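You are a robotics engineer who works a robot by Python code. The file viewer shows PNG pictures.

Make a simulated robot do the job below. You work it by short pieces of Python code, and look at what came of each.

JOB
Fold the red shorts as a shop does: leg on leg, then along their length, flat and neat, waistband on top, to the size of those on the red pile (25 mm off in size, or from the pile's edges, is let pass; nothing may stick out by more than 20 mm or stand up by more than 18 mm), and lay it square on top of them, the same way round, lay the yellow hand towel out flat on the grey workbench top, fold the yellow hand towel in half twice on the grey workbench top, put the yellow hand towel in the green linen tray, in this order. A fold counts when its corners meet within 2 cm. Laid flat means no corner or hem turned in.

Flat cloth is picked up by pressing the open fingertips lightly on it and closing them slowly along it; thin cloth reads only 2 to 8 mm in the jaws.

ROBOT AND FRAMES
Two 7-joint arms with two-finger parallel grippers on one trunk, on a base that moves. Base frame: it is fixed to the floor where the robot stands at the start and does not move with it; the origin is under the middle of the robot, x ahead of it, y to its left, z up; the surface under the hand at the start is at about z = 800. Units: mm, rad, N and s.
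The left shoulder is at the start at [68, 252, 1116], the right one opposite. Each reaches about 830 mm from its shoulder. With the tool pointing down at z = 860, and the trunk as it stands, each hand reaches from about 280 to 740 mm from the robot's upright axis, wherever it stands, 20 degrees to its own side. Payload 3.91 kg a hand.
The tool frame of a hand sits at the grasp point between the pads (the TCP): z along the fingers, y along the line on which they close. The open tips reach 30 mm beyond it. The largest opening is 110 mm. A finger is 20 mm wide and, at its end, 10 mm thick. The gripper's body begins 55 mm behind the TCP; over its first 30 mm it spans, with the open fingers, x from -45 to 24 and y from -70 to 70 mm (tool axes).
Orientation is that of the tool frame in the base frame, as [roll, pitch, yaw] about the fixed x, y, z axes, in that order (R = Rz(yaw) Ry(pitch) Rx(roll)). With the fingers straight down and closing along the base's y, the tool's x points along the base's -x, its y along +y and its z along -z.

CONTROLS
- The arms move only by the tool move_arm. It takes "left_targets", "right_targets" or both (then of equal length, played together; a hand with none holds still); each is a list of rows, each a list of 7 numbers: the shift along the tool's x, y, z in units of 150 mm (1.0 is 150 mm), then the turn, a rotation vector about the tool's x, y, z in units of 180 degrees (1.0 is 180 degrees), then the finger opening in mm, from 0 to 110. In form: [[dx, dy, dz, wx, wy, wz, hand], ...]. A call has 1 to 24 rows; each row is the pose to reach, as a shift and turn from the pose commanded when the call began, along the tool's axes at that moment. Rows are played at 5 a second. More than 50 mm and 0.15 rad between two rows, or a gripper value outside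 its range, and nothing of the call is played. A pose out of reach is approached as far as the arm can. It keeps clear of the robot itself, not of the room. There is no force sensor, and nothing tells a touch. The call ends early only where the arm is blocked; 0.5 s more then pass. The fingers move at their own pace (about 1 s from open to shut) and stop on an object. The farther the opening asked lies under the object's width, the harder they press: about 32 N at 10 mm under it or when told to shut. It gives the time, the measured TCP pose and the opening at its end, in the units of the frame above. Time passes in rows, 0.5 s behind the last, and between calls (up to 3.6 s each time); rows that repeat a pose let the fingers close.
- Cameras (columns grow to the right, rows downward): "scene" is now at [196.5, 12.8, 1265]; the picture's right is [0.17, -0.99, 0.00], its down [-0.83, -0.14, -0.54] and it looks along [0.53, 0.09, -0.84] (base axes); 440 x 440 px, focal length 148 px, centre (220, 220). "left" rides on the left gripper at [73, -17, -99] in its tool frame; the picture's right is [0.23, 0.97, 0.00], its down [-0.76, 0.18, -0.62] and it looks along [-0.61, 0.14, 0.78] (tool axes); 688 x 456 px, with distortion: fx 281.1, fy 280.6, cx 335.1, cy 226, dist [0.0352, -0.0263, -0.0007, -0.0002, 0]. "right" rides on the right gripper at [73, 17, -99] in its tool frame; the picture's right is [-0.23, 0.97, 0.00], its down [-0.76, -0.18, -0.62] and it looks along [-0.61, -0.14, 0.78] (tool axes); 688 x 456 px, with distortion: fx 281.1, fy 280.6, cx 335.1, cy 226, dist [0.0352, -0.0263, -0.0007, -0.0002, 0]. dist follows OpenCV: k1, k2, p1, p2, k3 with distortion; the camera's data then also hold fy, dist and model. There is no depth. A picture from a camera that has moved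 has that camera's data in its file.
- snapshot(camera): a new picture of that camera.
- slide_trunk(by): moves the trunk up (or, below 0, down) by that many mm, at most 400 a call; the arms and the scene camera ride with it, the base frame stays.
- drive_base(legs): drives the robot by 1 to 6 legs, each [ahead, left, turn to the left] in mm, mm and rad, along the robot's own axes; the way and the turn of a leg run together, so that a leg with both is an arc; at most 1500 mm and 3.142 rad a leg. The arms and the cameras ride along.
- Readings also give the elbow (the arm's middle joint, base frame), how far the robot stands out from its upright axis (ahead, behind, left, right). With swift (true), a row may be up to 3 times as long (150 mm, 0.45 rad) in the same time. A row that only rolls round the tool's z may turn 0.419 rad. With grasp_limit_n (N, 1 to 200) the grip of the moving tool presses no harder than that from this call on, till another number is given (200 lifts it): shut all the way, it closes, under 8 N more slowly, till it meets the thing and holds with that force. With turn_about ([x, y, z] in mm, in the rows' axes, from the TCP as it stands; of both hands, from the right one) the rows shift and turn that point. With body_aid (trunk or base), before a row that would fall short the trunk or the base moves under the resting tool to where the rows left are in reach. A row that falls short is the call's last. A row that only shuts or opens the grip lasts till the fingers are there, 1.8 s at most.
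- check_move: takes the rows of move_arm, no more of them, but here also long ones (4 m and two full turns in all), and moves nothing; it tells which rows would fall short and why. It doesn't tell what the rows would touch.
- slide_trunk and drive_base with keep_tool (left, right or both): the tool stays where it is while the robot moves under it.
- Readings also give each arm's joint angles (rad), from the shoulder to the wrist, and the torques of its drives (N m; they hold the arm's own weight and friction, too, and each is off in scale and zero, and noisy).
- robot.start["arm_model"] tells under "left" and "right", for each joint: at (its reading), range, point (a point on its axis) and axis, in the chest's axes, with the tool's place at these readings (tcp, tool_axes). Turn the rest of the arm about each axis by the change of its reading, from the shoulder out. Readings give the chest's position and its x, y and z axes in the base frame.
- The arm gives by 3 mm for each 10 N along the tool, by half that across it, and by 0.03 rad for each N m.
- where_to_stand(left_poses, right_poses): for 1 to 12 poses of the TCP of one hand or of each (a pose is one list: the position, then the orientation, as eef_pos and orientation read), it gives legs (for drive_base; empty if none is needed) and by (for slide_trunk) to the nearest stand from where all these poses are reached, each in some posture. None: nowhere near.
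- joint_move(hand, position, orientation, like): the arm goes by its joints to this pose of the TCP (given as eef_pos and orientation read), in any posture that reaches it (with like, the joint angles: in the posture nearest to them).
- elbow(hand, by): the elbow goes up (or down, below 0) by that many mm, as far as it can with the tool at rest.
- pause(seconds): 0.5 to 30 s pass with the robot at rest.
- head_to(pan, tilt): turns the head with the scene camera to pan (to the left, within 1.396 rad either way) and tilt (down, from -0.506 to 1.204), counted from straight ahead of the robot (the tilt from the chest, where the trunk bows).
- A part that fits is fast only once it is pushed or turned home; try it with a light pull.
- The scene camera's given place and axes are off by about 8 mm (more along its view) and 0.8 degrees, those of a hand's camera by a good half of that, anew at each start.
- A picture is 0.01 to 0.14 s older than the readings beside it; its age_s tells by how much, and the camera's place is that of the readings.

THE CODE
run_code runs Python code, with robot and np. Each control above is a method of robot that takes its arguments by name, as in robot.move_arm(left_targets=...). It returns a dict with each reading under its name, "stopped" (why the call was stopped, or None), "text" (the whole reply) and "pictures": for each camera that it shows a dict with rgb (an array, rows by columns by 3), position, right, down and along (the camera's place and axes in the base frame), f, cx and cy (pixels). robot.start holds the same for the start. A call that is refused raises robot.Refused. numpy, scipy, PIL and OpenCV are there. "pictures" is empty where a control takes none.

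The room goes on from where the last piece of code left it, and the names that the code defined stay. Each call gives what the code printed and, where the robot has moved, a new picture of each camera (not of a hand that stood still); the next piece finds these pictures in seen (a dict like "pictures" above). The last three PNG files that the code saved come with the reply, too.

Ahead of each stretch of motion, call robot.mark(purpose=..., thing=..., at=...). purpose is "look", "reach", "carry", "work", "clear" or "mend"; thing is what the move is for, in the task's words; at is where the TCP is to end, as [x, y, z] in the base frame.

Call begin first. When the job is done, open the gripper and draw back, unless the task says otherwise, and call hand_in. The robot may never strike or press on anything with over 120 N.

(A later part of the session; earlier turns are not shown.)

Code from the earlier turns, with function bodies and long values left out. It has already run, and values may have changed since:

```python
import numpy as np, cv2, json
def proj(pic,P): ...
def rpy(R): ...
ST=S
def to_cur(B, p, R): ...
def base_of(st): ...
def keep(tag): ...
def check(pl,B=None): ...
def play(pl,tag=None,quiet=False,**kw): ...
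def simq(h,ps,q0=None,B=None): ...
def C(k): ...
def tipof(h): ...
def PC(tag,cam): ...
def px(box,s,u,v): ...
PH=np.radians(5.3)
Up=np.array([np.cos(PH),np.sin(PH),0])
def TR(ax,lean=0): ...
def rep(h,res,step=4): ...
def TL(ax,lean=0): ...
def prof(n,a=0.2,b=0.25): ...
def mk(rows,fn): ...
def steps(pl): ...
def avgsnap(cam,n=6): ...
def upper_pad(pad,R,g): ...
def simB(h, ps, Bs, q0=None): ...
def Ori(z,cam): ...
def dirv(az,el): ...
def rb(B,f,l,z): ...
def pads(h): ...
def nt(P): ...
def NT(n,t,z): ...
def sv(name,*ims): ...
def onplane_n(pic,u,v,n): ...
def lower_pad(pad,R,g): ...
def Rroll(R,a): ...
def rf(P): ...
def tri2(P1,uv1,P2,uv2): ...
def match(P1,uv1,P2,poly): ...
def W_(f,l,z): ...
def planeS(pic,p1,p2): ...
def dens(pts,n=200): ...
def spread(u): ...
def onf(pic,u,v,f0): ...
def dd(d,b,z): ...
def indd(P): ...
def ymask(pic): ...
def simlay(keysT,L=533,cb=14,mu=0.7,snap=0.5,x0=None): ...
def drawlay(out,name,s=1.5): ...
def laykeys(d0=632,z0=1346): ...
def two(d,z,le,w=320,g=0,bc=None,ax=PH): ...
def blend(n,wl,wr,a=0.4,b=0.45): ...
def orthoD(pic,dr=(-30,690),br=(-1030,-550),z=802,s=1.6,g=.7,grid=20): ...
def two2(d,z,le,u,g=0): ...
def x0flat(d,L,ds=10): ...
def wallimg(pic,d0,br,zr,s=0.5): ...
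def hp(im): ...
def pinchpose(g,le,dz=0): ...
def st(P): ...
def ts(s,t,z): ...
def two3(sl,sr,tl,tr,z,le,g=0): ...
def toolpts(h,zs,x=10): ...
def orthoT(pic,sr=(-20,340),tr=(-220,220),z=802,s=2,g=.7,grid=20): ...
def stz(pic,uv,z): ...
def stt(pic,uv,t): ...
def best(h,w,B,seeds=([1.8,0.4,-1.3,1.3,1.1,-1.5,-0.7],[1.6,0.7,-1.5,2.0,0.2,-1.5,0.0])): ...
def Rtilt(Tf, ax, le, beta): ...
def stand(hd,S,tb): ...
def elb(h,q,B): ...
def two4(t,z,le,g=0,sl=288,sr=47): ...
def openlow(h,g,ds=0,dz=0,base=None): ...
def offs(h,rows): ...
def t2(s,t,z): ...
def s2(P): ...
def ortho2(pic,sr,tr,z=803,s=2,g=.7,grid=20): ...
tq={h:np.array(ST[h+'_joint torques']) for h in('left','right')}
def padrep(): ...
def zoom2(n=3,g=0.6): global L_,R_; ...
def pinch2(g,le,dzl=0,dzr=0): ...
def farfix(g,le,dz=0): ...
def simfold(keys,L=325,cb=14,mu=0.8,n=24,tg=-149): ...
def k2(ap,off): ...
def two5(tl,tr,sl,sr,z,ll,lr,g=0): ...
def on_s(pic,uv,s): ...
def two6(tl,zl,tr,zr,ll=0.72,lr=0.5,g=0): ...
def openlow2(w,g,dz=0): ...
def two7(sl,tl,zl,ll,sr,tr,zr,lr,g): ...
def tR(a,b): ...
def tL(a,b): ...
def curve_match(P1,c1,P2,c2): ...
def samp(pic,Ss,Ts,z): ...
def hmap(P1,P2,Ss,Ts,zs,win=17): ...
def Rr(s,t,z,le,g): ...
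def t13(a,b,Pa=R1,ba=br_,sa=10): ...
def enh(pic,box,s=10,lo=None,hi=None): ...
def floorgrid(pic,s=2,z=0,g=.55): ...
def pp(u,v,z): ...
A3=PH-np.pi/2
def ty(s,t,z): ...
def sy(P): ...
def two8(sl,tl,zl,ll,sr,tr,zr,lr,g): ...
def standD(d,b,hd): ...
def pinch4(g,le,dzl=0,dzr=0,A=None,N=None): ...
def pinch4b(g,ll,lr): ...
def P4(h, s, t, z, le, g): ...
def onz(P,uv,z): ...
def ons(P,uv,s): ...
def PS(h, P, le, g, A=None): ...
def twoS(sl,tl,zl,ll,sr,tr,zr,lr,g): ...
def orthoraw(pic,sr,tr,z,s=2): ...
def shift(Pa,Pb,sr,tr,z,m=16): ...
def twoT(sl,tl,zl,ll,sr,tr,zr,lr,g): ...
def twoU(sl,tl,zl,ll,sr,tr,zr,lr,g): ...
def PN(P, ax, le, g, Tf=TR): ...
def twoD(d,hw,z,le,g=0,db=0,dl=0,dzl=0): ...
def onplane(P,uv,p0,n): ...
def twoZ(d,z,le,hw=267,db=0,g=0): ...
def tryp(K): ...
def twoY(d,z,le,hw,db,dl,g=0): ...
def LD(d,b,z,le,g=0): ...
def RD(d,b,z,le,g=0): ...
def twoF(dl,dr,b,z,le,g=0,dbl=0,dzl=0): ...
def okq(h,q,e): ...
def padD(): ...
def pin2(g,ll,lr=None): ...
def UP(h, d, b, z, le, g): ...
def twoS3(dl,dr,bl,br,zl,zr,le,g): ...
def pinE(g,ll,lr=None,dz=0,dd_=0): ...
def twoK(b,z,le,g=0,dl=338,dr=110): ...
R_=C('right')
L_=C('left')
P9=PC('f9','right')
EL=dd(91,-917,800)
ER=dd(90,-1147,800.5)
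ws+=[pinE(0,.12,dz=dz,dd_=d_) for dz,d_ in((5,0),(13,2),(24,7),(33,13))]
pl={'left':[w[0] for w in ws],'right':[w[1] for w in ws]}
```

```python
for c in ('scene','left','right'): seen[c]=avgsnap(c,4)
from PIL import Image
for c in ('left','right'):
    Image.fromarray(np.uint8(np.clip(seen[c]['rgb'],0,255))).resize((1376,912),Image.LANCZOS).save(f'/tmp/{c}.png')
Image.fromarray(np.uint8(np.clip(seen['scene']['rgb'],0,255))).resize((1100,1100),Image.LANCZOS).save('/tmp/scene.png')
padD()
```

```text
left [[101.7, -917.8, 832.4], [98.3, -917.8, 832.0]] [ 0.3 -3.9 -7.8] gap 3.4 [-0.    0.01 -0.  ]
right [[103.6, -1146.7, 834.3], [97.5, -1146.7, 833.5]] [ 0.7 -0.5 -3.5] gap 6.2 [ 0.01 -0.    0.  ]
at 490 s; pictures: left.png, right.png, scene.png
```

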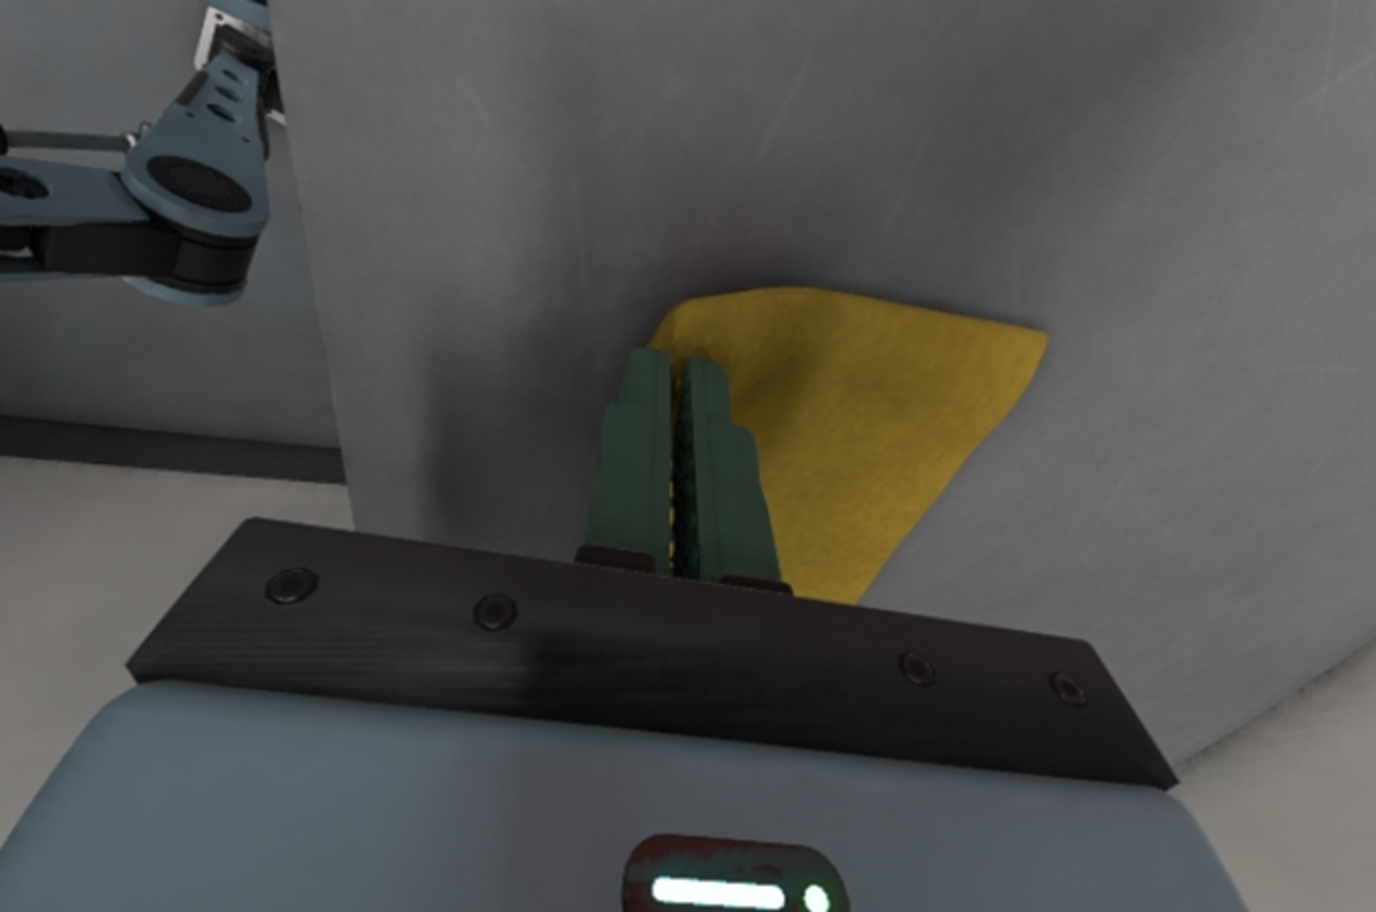

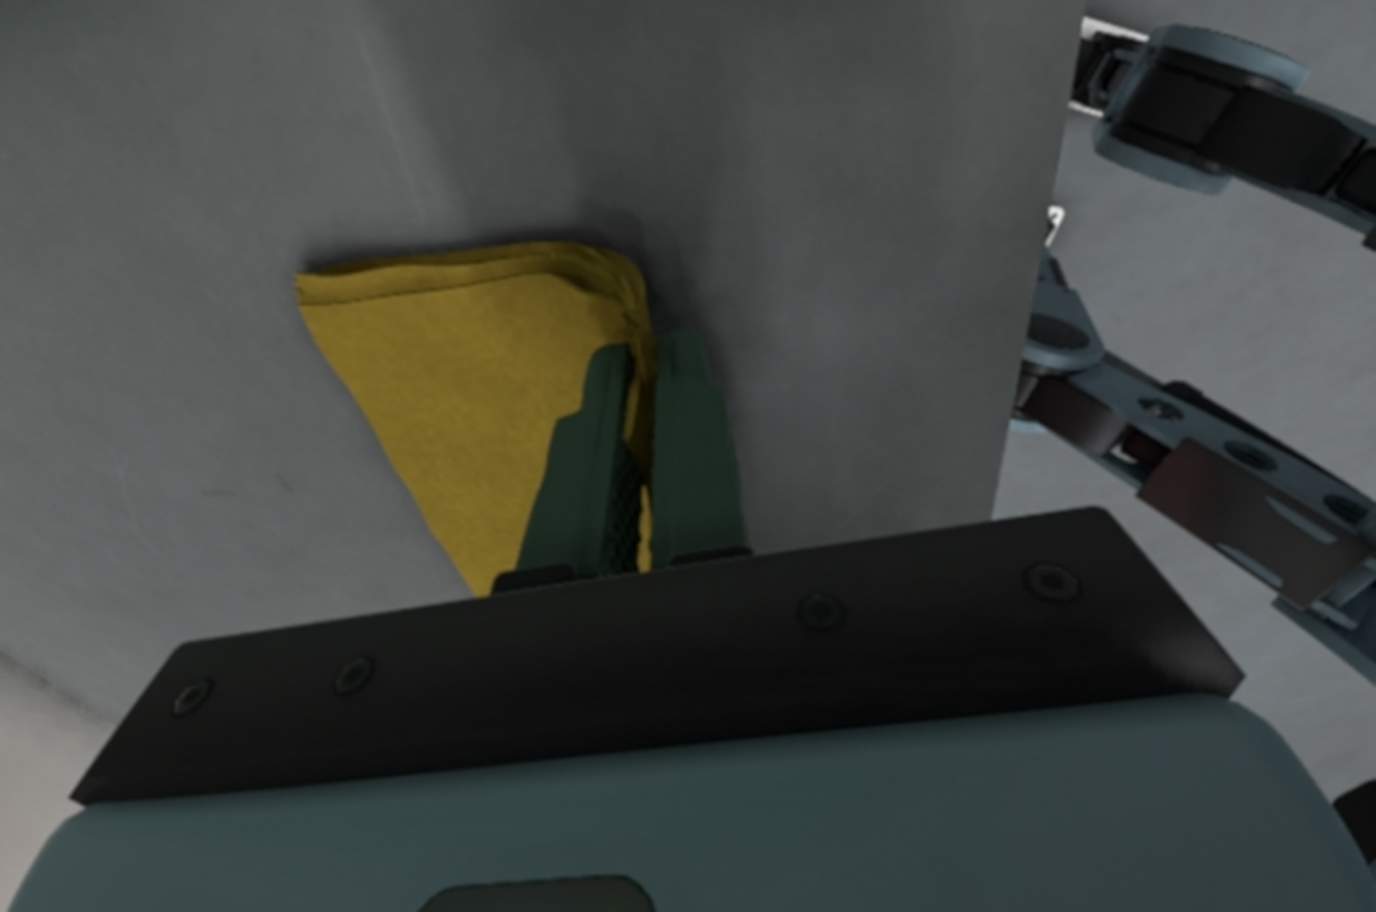

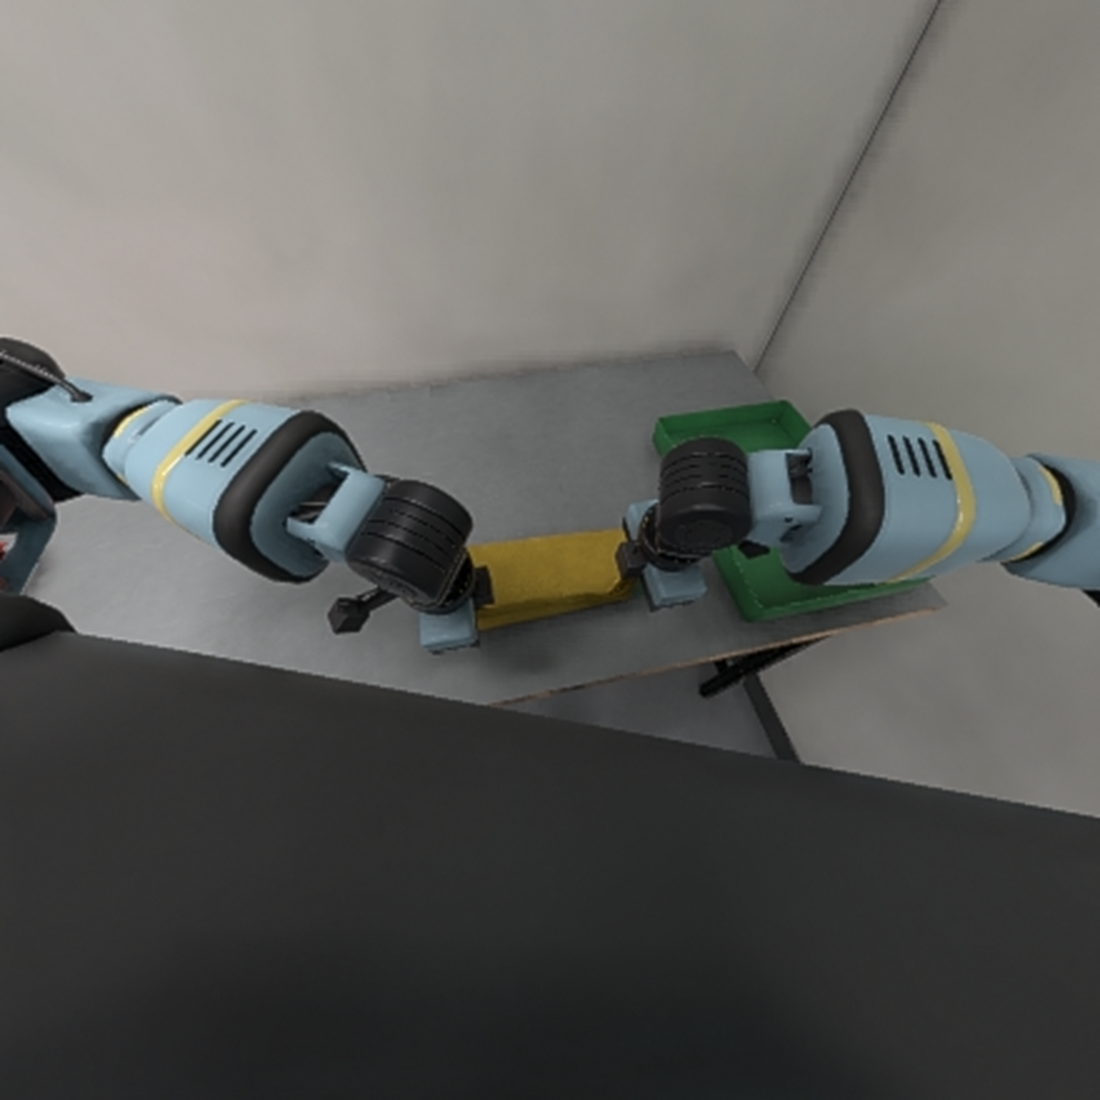

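```python
for c in ('scene','left','right'): seen[c]=avgsnap(c,8)
sv('/tmp/a.png',enh(C('left'),(300,135,400,215),s=12))
sv('/tmp/b.png',enh(C('scene'),(175,200,270,265),s=12))
sv('/tmp/c.png',enh(C('right'),(240,110,370,215),s=9))
```

```text
at 490 s; pictures: a.png, b.png, c.png
```

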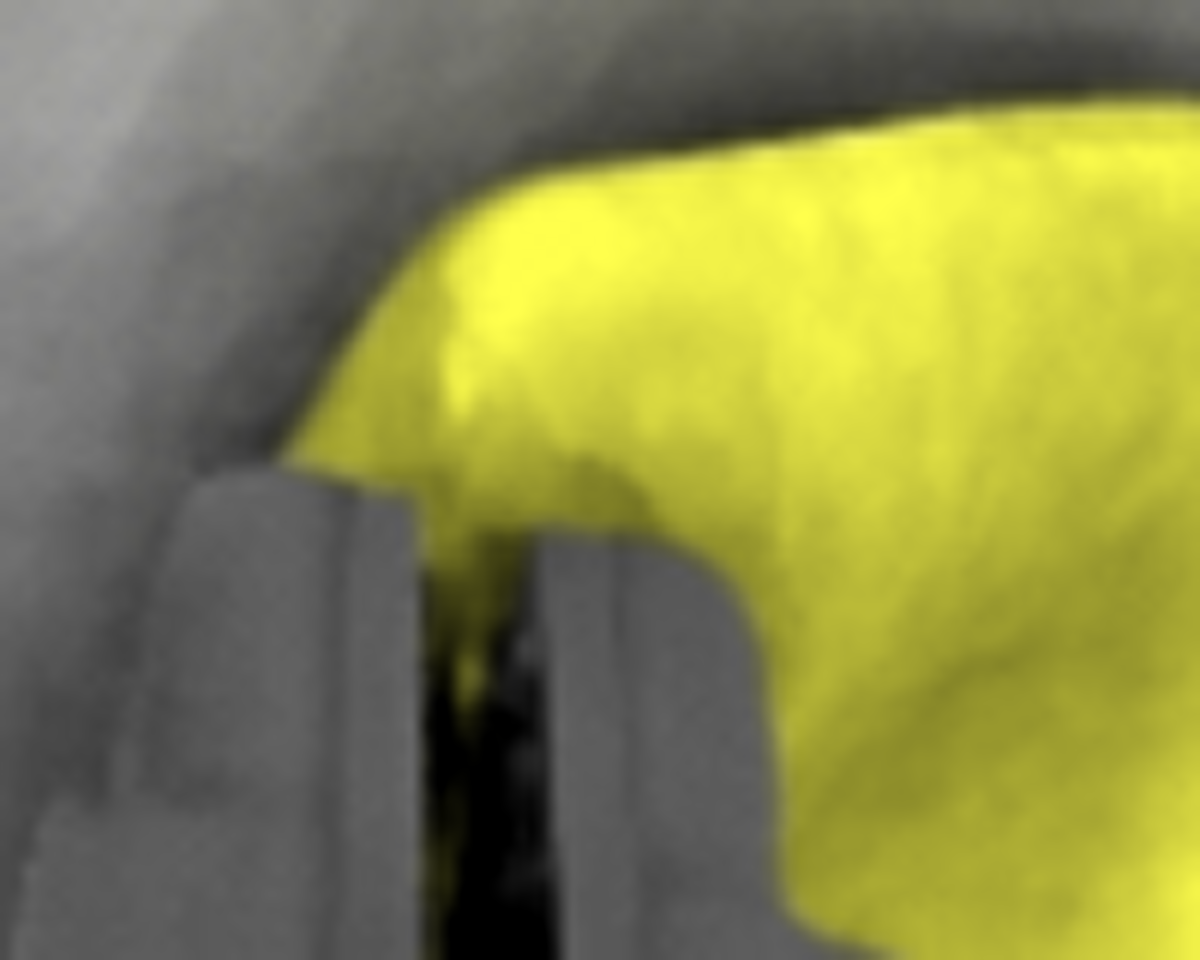

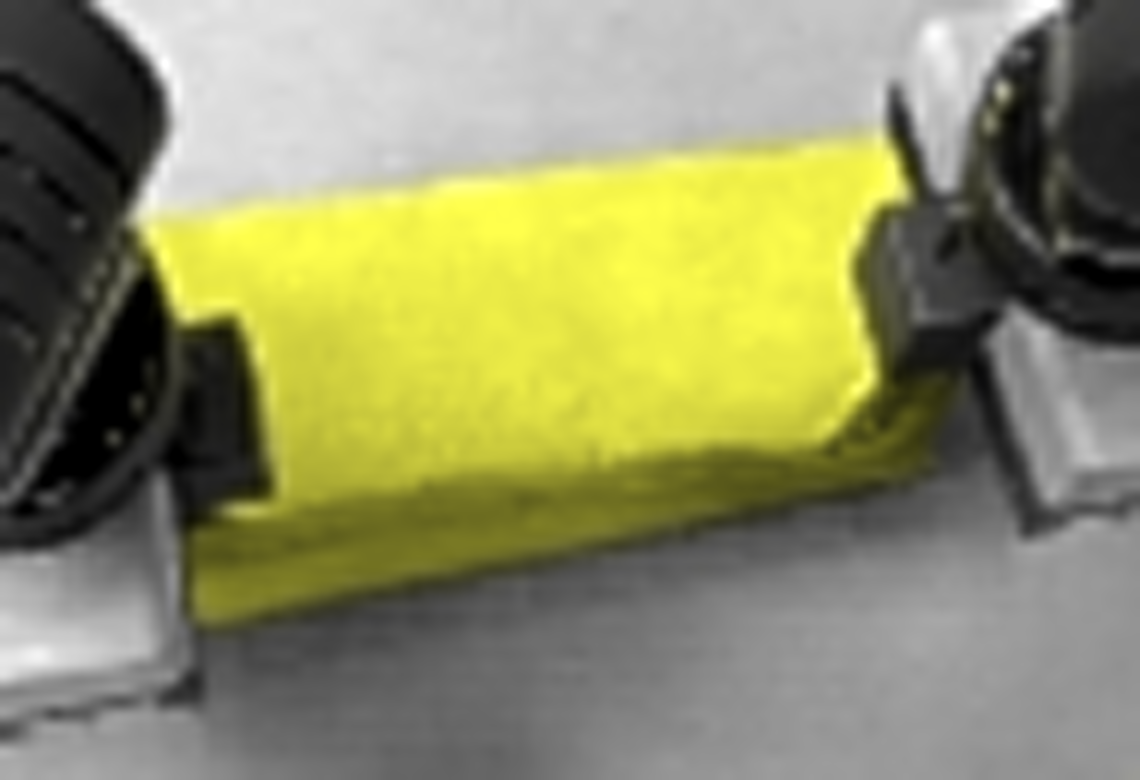

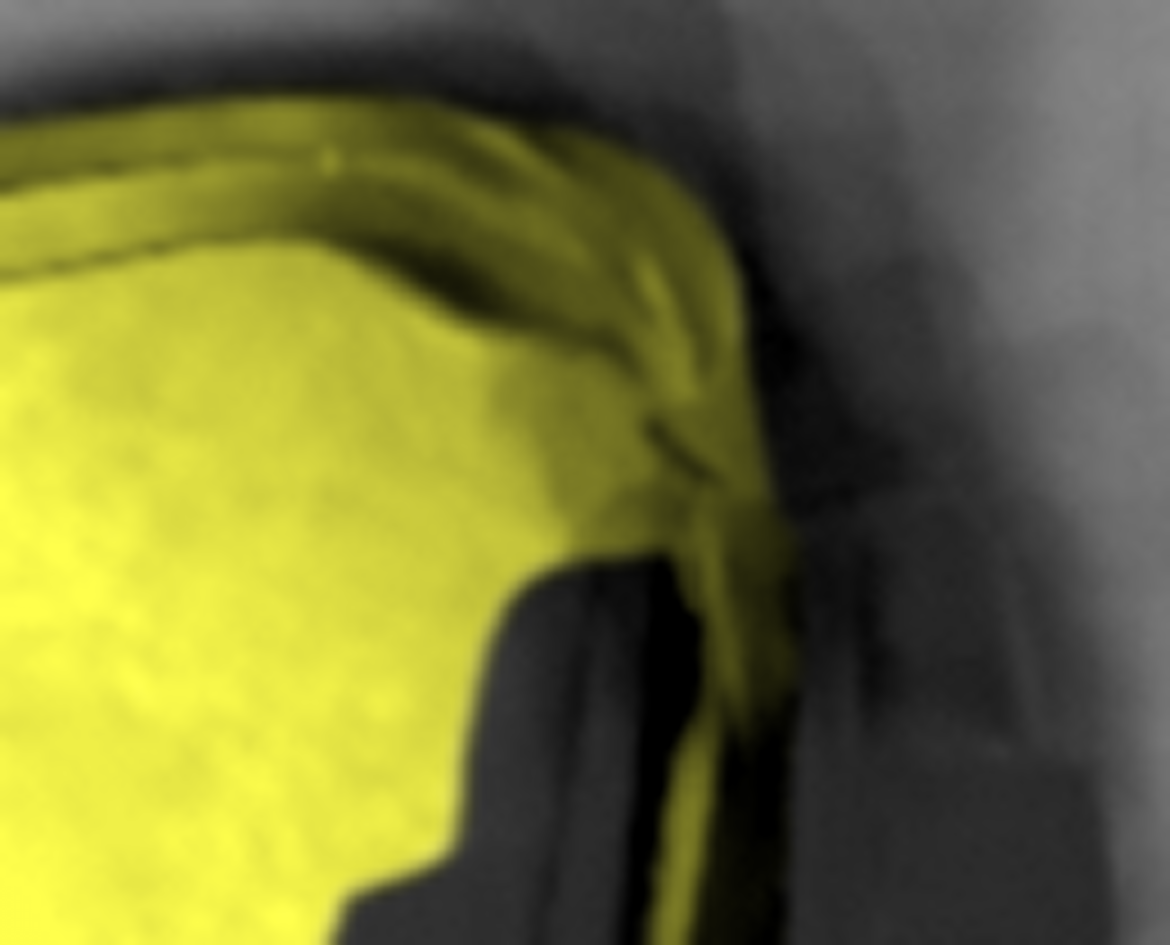

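```python
pl=blend(8,*pinE(0,.12,dz=112,dd_=62))
steps(pl);check(pl)
for h in pl: rep(h,simq(h,pl[h]))
```

```text
left rows 8 max step 16.8 mm 0.000 rad
right rows 8 max step 16.8 mm 0.000 rad
rows 8 | every row is in reach
left maxerr 0.0 minmargin [0.85 1.1  0.76 0.13 1.39 0.47 2.48] maxstep 0.05 end [ 2.12  0.77 -1.67  2.3   1.47 -1.54  0.33]
right maxerr 0.0 minmargin [0.92 0.82 0.87 0.49 1.4  0.51 2.52] maxstep 0.03 end [ 2.05  0.42 -1.59  1.86  1.46 -1.5  -0.49]
at 490 s; pictures: scene
```

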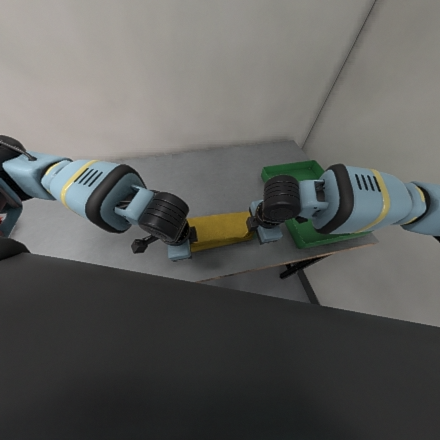

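```python
robot.mark(purpose='carry',thing='yellow hand towel',at=[float(x) for x in pl['right'][-1][0]])
r=play(pl)
padD()
for c in ('scene','left','right'): seen[c]=avgsnap(c,6)
sv('/tmp/a.png',enh(C('left'),(270,100,470,260),s=6))
sv('/tmp/b.png',enh(C('scene'),(165,185,280,265),s=10))
sv('/tmp/c.png',enh(C('right'),(200,100,400,260),s=6))
```

```text
t 491.4 stopped None
left pos [ 463.8 -426.7  940.6] err [ 0.3 -0.4 -0.9] gap 3.4 q [2.12, 0.77, -1.67, 2.3, 1.48, -1.54, 0.33]
right pos [ 484.4 -654.5  941.8] err [ 0.6  0.9 -0.2] gap 6.2 q [2.06, 0.41, -1.6, 1.86, 1.47, -1.49, -0.49]
left [[152.7, -917.5, 911.0], [149.3, -917.5, 910.6]] [-4.  -0.8 -2.9] gap 3.4 [-0.    0.01 -0.  ]
right [[153.8, -1146.0, 912.4], [147.7, -1146.0, 911.6]] [-2.5  0.  -3.6] gap 6.2 [ 0.01 -0.    0.  ]
at 492 s; pictures: scene, right, left, a.png, b.png, c.png
```

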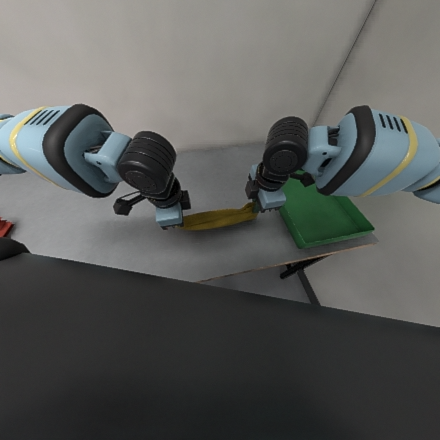

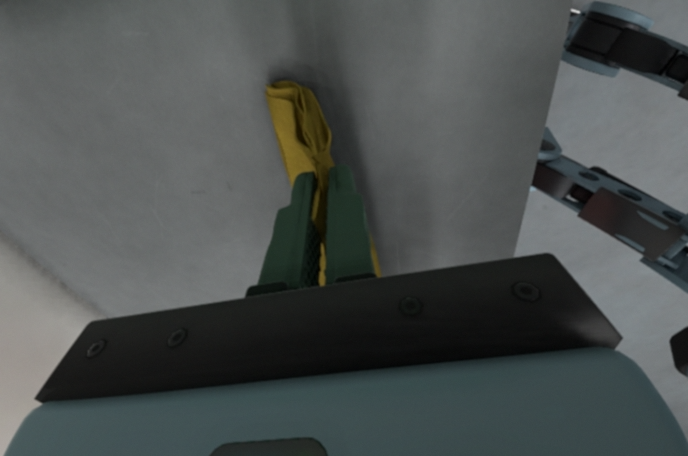

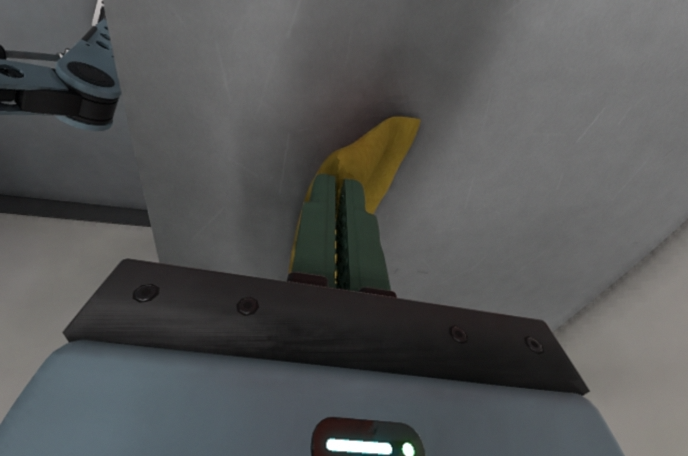

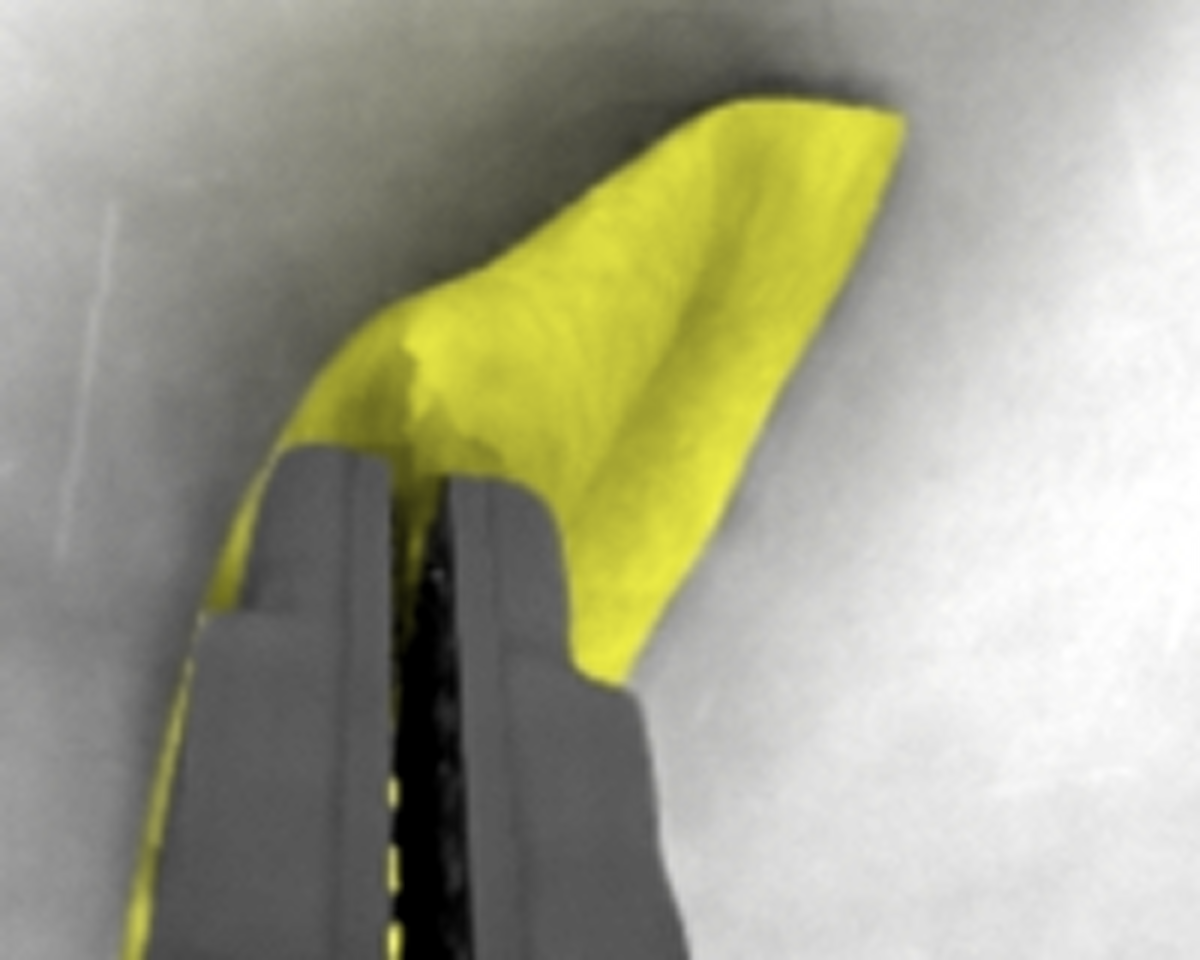

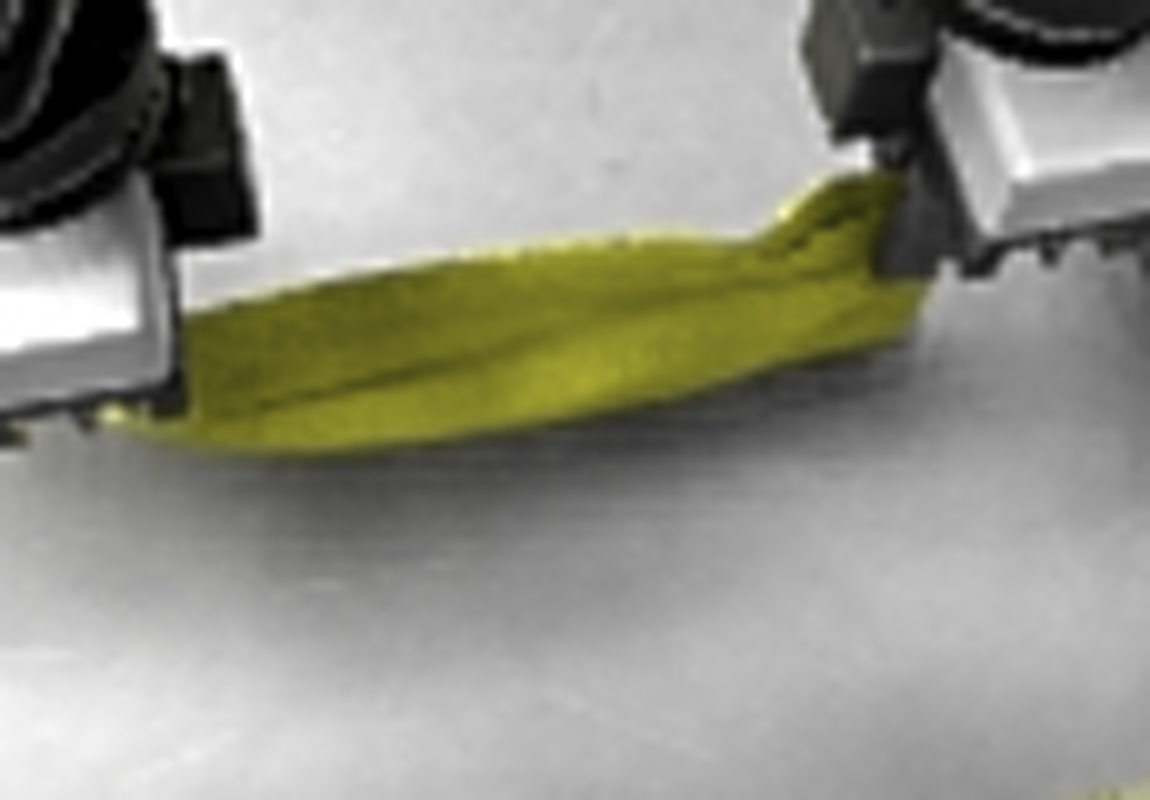

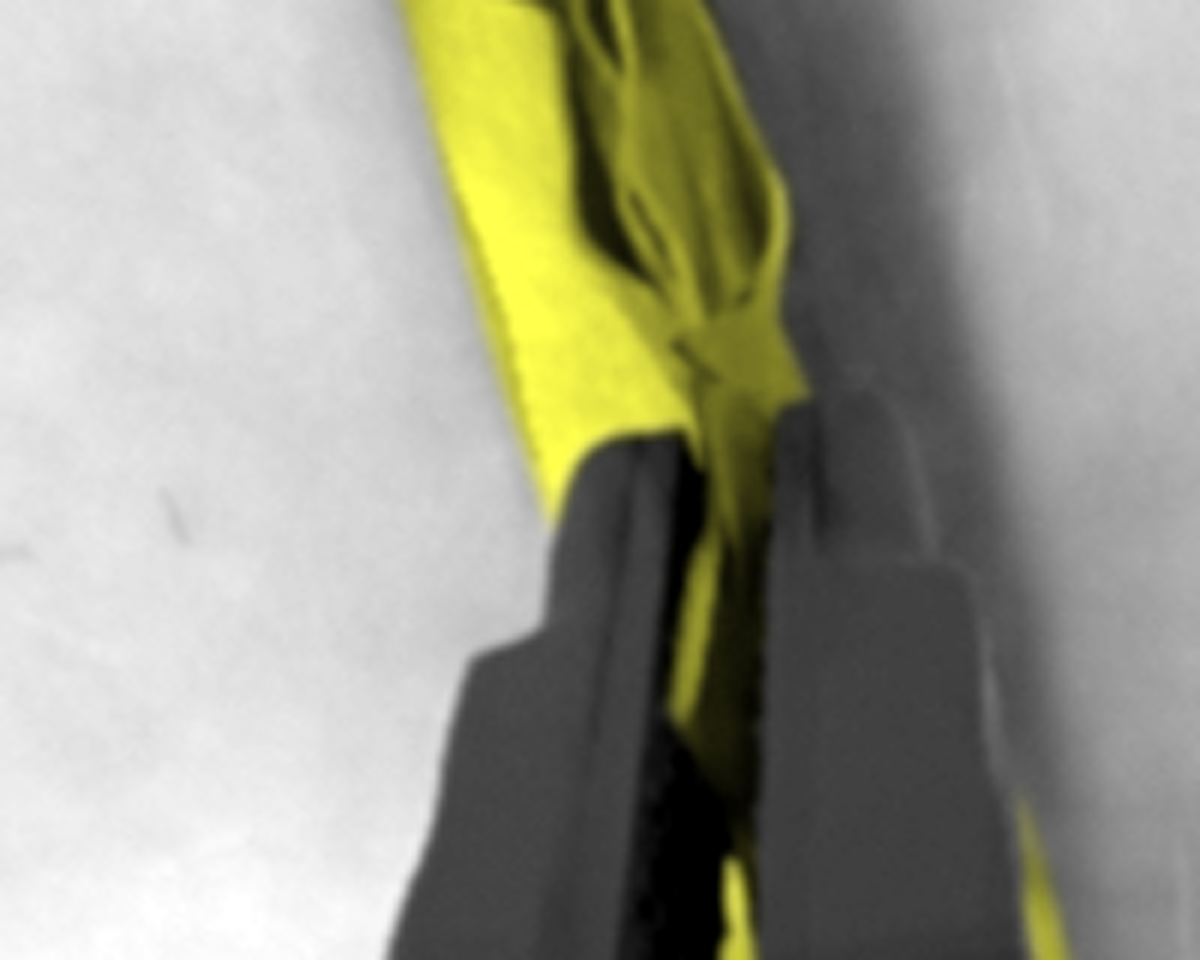

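```python
B6=standD(-225,-1080,-56)
b0=base_of(ST)
PL0=EL+Up*62+[0,0,112];PR0=ER+Up*62+[0,0,112]
M0=(PL0+PR0)/2; half=np.linalg.norm((PL0-PR0)[:2])/2
print('half',half,indd(M0))
Mt=dd(224,-1480,1015); M1,_=to_cur(B6,Mt,np.eye(3)); ax1=A3+b0[2]-B6[2]
print(indd(M1),np.degrees(ax1-PH))
skew0=np.arctan2(*(PL0-PR0)[1::-1])-(PH+np.pi/2)
def form(M,ax,le,g=0,sk=0):
    e=np.array([np.cos(ax+np.pi/2+sk),np.sin(ax+np.pi/2+sk),0])*half
    return PN(M+e,ax,le,g,TL),PN(M-e,ax,le,g,TR)
n=22;us=prof(n,.3,.35)
rows=[]
for u in us:
    uz=1-(1-u)**2.2; ur=np.clip((u-.06)/.94,0,1)
    M=M0+(M1-M0)*u; M[2]=M0[2]+(M1[2]-M0[2])*uz
    rows.append((M,PH+(ax1-PH)*ur,.12-.02*u,0,skew0*(1-u)))
pl=mk(rows,form)
steps(pl);check(pl)
qe={}
for h in pl: qe[h]=rep(h,simq(h,pl[h]))
print([indd(tipof('left')),indd(tipof('right'))],[indd(w[0]+30*w[1][:,2]) for w in pl['left'][::3]])
```

```text
half 115.00108695138495 [  152.5 -1032.    912.2]
[  319.9 -1002.2  1015. ] -55.11946958378504
left rows 22 max step 19.4 mm 0.061 rad
right rows 22 max step 11.0 mm 0.061 rad
rows 22 | every row is in reach
left maxerr 0.0 minmargin [0.74 0.97 0.9  0.21 1.21 0.38 1.45] maxstep 0.12 end [ 2.21  0.57 -1.55  1.17  1.65 -1.63 -1.56]
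right maxerr 0.0 minmargin [0.72 0.4  0.97 0.65 1.2  0.31 2.5 ] maxstep 0.06 end [ 2.24 -0.   -1.53  1.31  1.66 -1.7   0.34]
[array([ 151. , -917.5,  910.8]), array([  150.7, -1146. ,   912. ])] [array([ 152.2, -916.8,  913.6]), array([ 173.8, -913.9,  934.3]), array([ 221.7, -911.2,  964. ]), array([ 271.6, -912. ,  987.5]), array([ 320. , -916.3, 1003.3]), array([ 365.9, -923.7, 1012.1]), array([ 400.5, -931.4, 1014.6]), array([ 413.1, -934.8, 1014.8])]
at 492 s; pictures: scene
```

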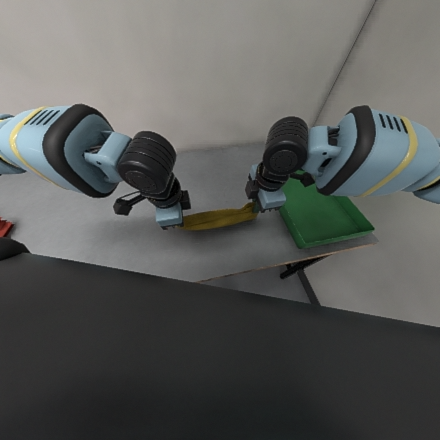

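```python
robot.mark(purpose='carry',thing='yellow hand towel',at=[float(x) for x in pl['right'][-1][0]])
r=play(pl)
padD()
for c in ('scene','left','right'): seen[c]=avgsnap(c,6)
sv('/tmp/a.png',enh(C('left'),(270,80,470,260),s=5),enh(C('right'),(220,80,420,260),s=5))
uv=proj(C('scene'),(tipof('left')+tipof('right'))/2-[0,0,50]).astype(int);print(uv)
sv('/tmp/b.png',enh(C('scene'),(uv[0]-60,uv[1]-45,uv[0]+60,uv[1]+45),s=10))
```

```text
t 496.3 stopped None
left pos [ 725.1 -417.8 1045. ] err [-2.7 -0.6  0.3] gap 3.4 q [2.2, 0.57, -1.54, 1.17, 1.65, -1.63, -1.55]
right pos [ 552.7 -563.8 1045. ] err [0.6 1.8 0.3] gap 6.2 q [2.24, -0.0, -1.53, 1.31, 1.66, -1.7, 0.33]
left [[411.2, -936.6, 1015.3], [409.3, -933.8, 1015.0]] [ -2.5  -0.5 -12.6] gap 3.4 [-0.  0.  0.]
right [[227.0, -1067.1, 1015.5], [223.4, -1062.1, 1014.8]] [-3.3  2.2 -5.1] gap 6.2 [-0.    0.    0.01]
[197 165]
at 497 s; pictures: scene, right, left, a.png, b.png
```

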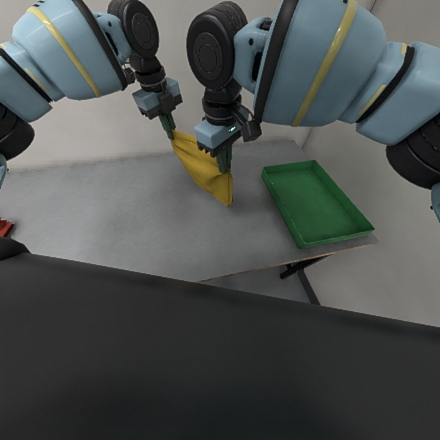

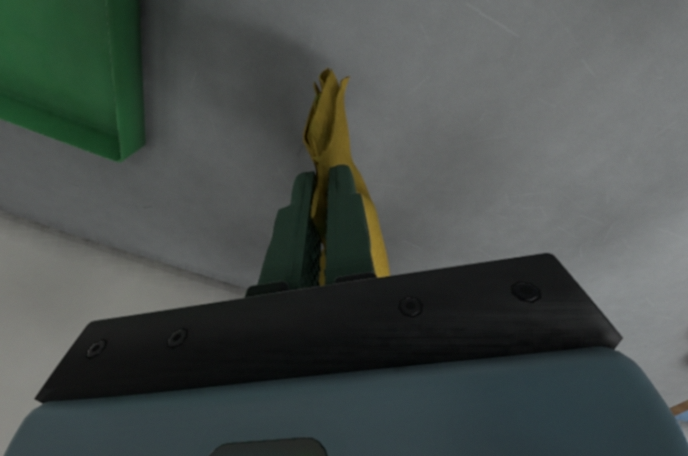

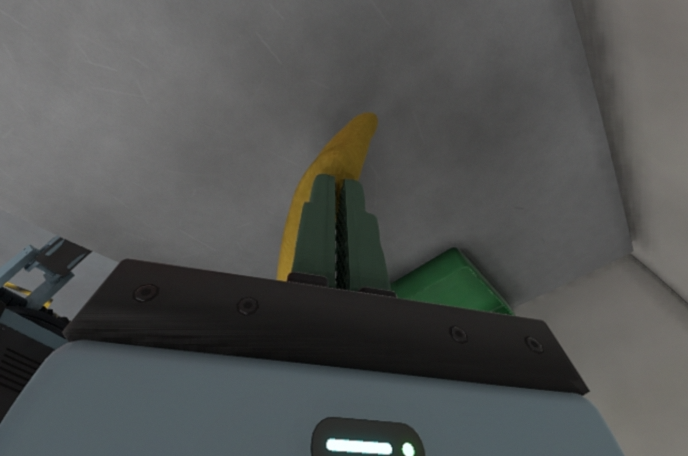

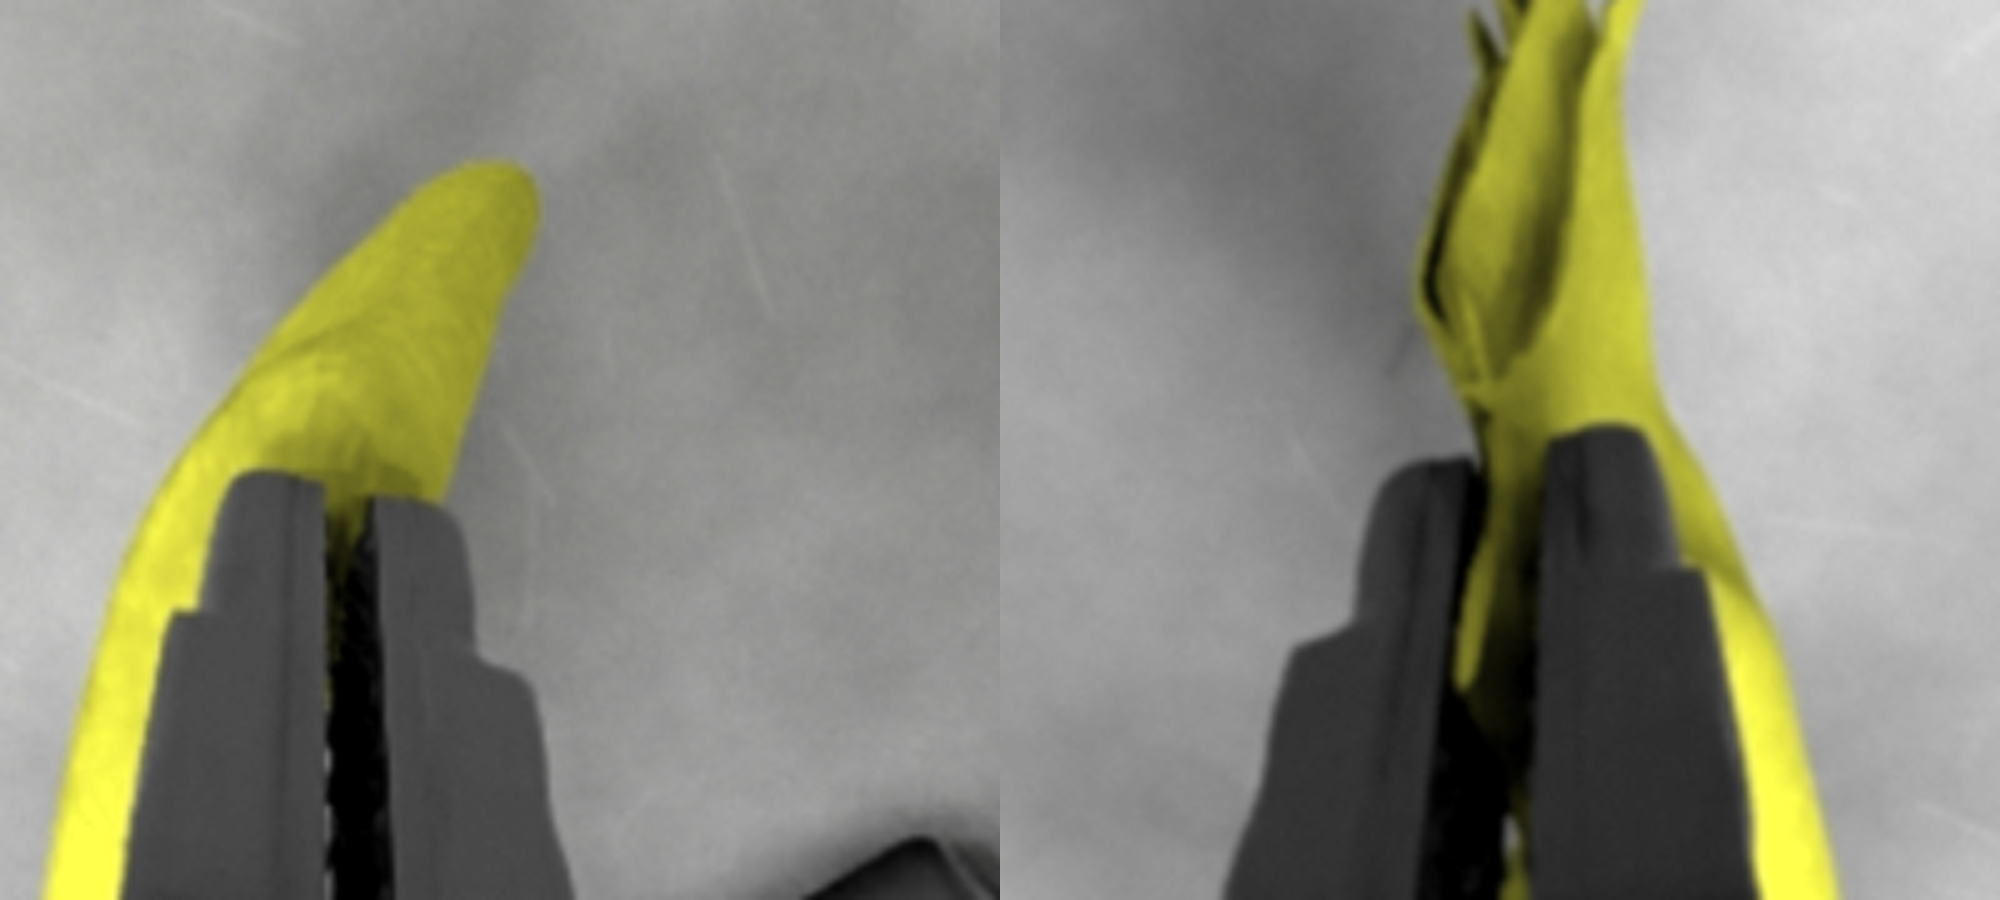

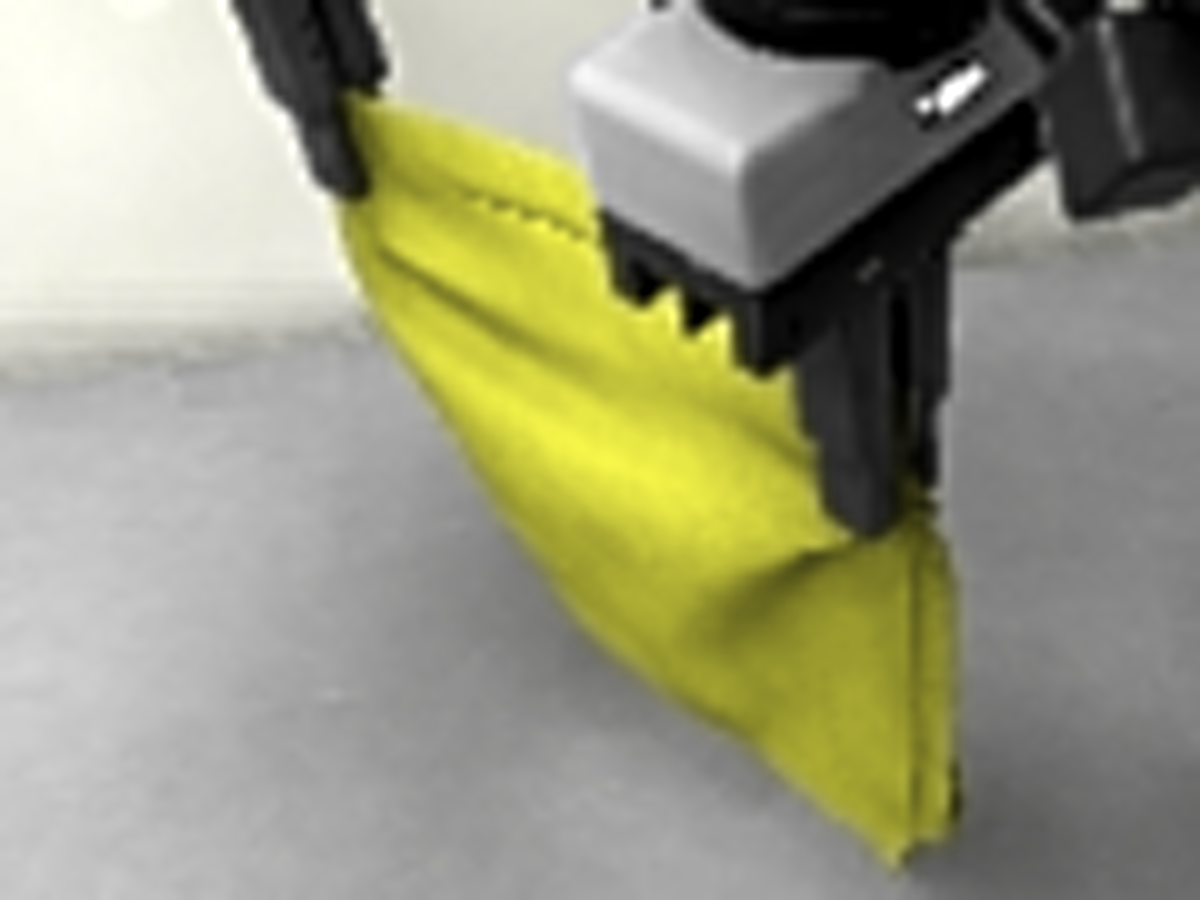

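```python
keep('hang1')
S_=C('scene');R_=C('right');L_=C('left')
sv('/tmp/a.png',orthoD(S_,dr=(-20,460),br=(-1620,-1220),z=845,s=2,g=.7,grid=20))
sv('/tmp/b.png',enh(R_,(280,55,380,175),s=9))
sv('/tmp/c.png',enh(S_,(205,165,250,215),s=20))
print(ST['text'])
```

```text
clock: 496.3
left_eef_pos: [725.1, -417.8, 1045.0]
left_orientation: [3.043, 0.004, 0.703]
left_finger_gap: 3.4
left_joint angles: [2.201, 0.569, -1.536, 1.169, 1.649, -1.634, -1.553]
left_joint torques: [20.1, -0.66, 7.66, -1.57, -0.12, 0.16, -0.09]
left_elbow: [498.4, -185.4, 1181.6]
right_eef_pos: [552.7, -563.8, 1045.0]
right_orientation: [-3.042, -0.001, -2.434]
right_finger_gap: 6.2
right_joint angles: [2.239, -0.002, -1.527, 1.309, 1.656, -1.696, 0.328]
right_joint torques: [20.37, 1.53, 6.53, -0.18, -0.24, -0.02, -0.2]
right_elbow: [361.2, -801.9, 1199.5]
left joints allow a turn about the tool's z of: [1.396, -4.538]
right joints allow a turn about the tool's z of: [2.618, -3.316]
trunk travel left (down, up): [-397.0, 117.0]
robot x, y, heading: [48.4, -484.1, -0.28]
stands out: [693.0, 292.0, 474.0, 307.0]
chest position: [91.1, -493.5, 1142.5]
chest axes: [[0.8568, -0.2428, -0.4549], [0.2726, 0.9621, 0.0], [0.4377, -0.124, 0.8905]]
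head pan, tilt: [0.171, 0.998]
at 497 s; pictures: a.png, b.png, c.png
```

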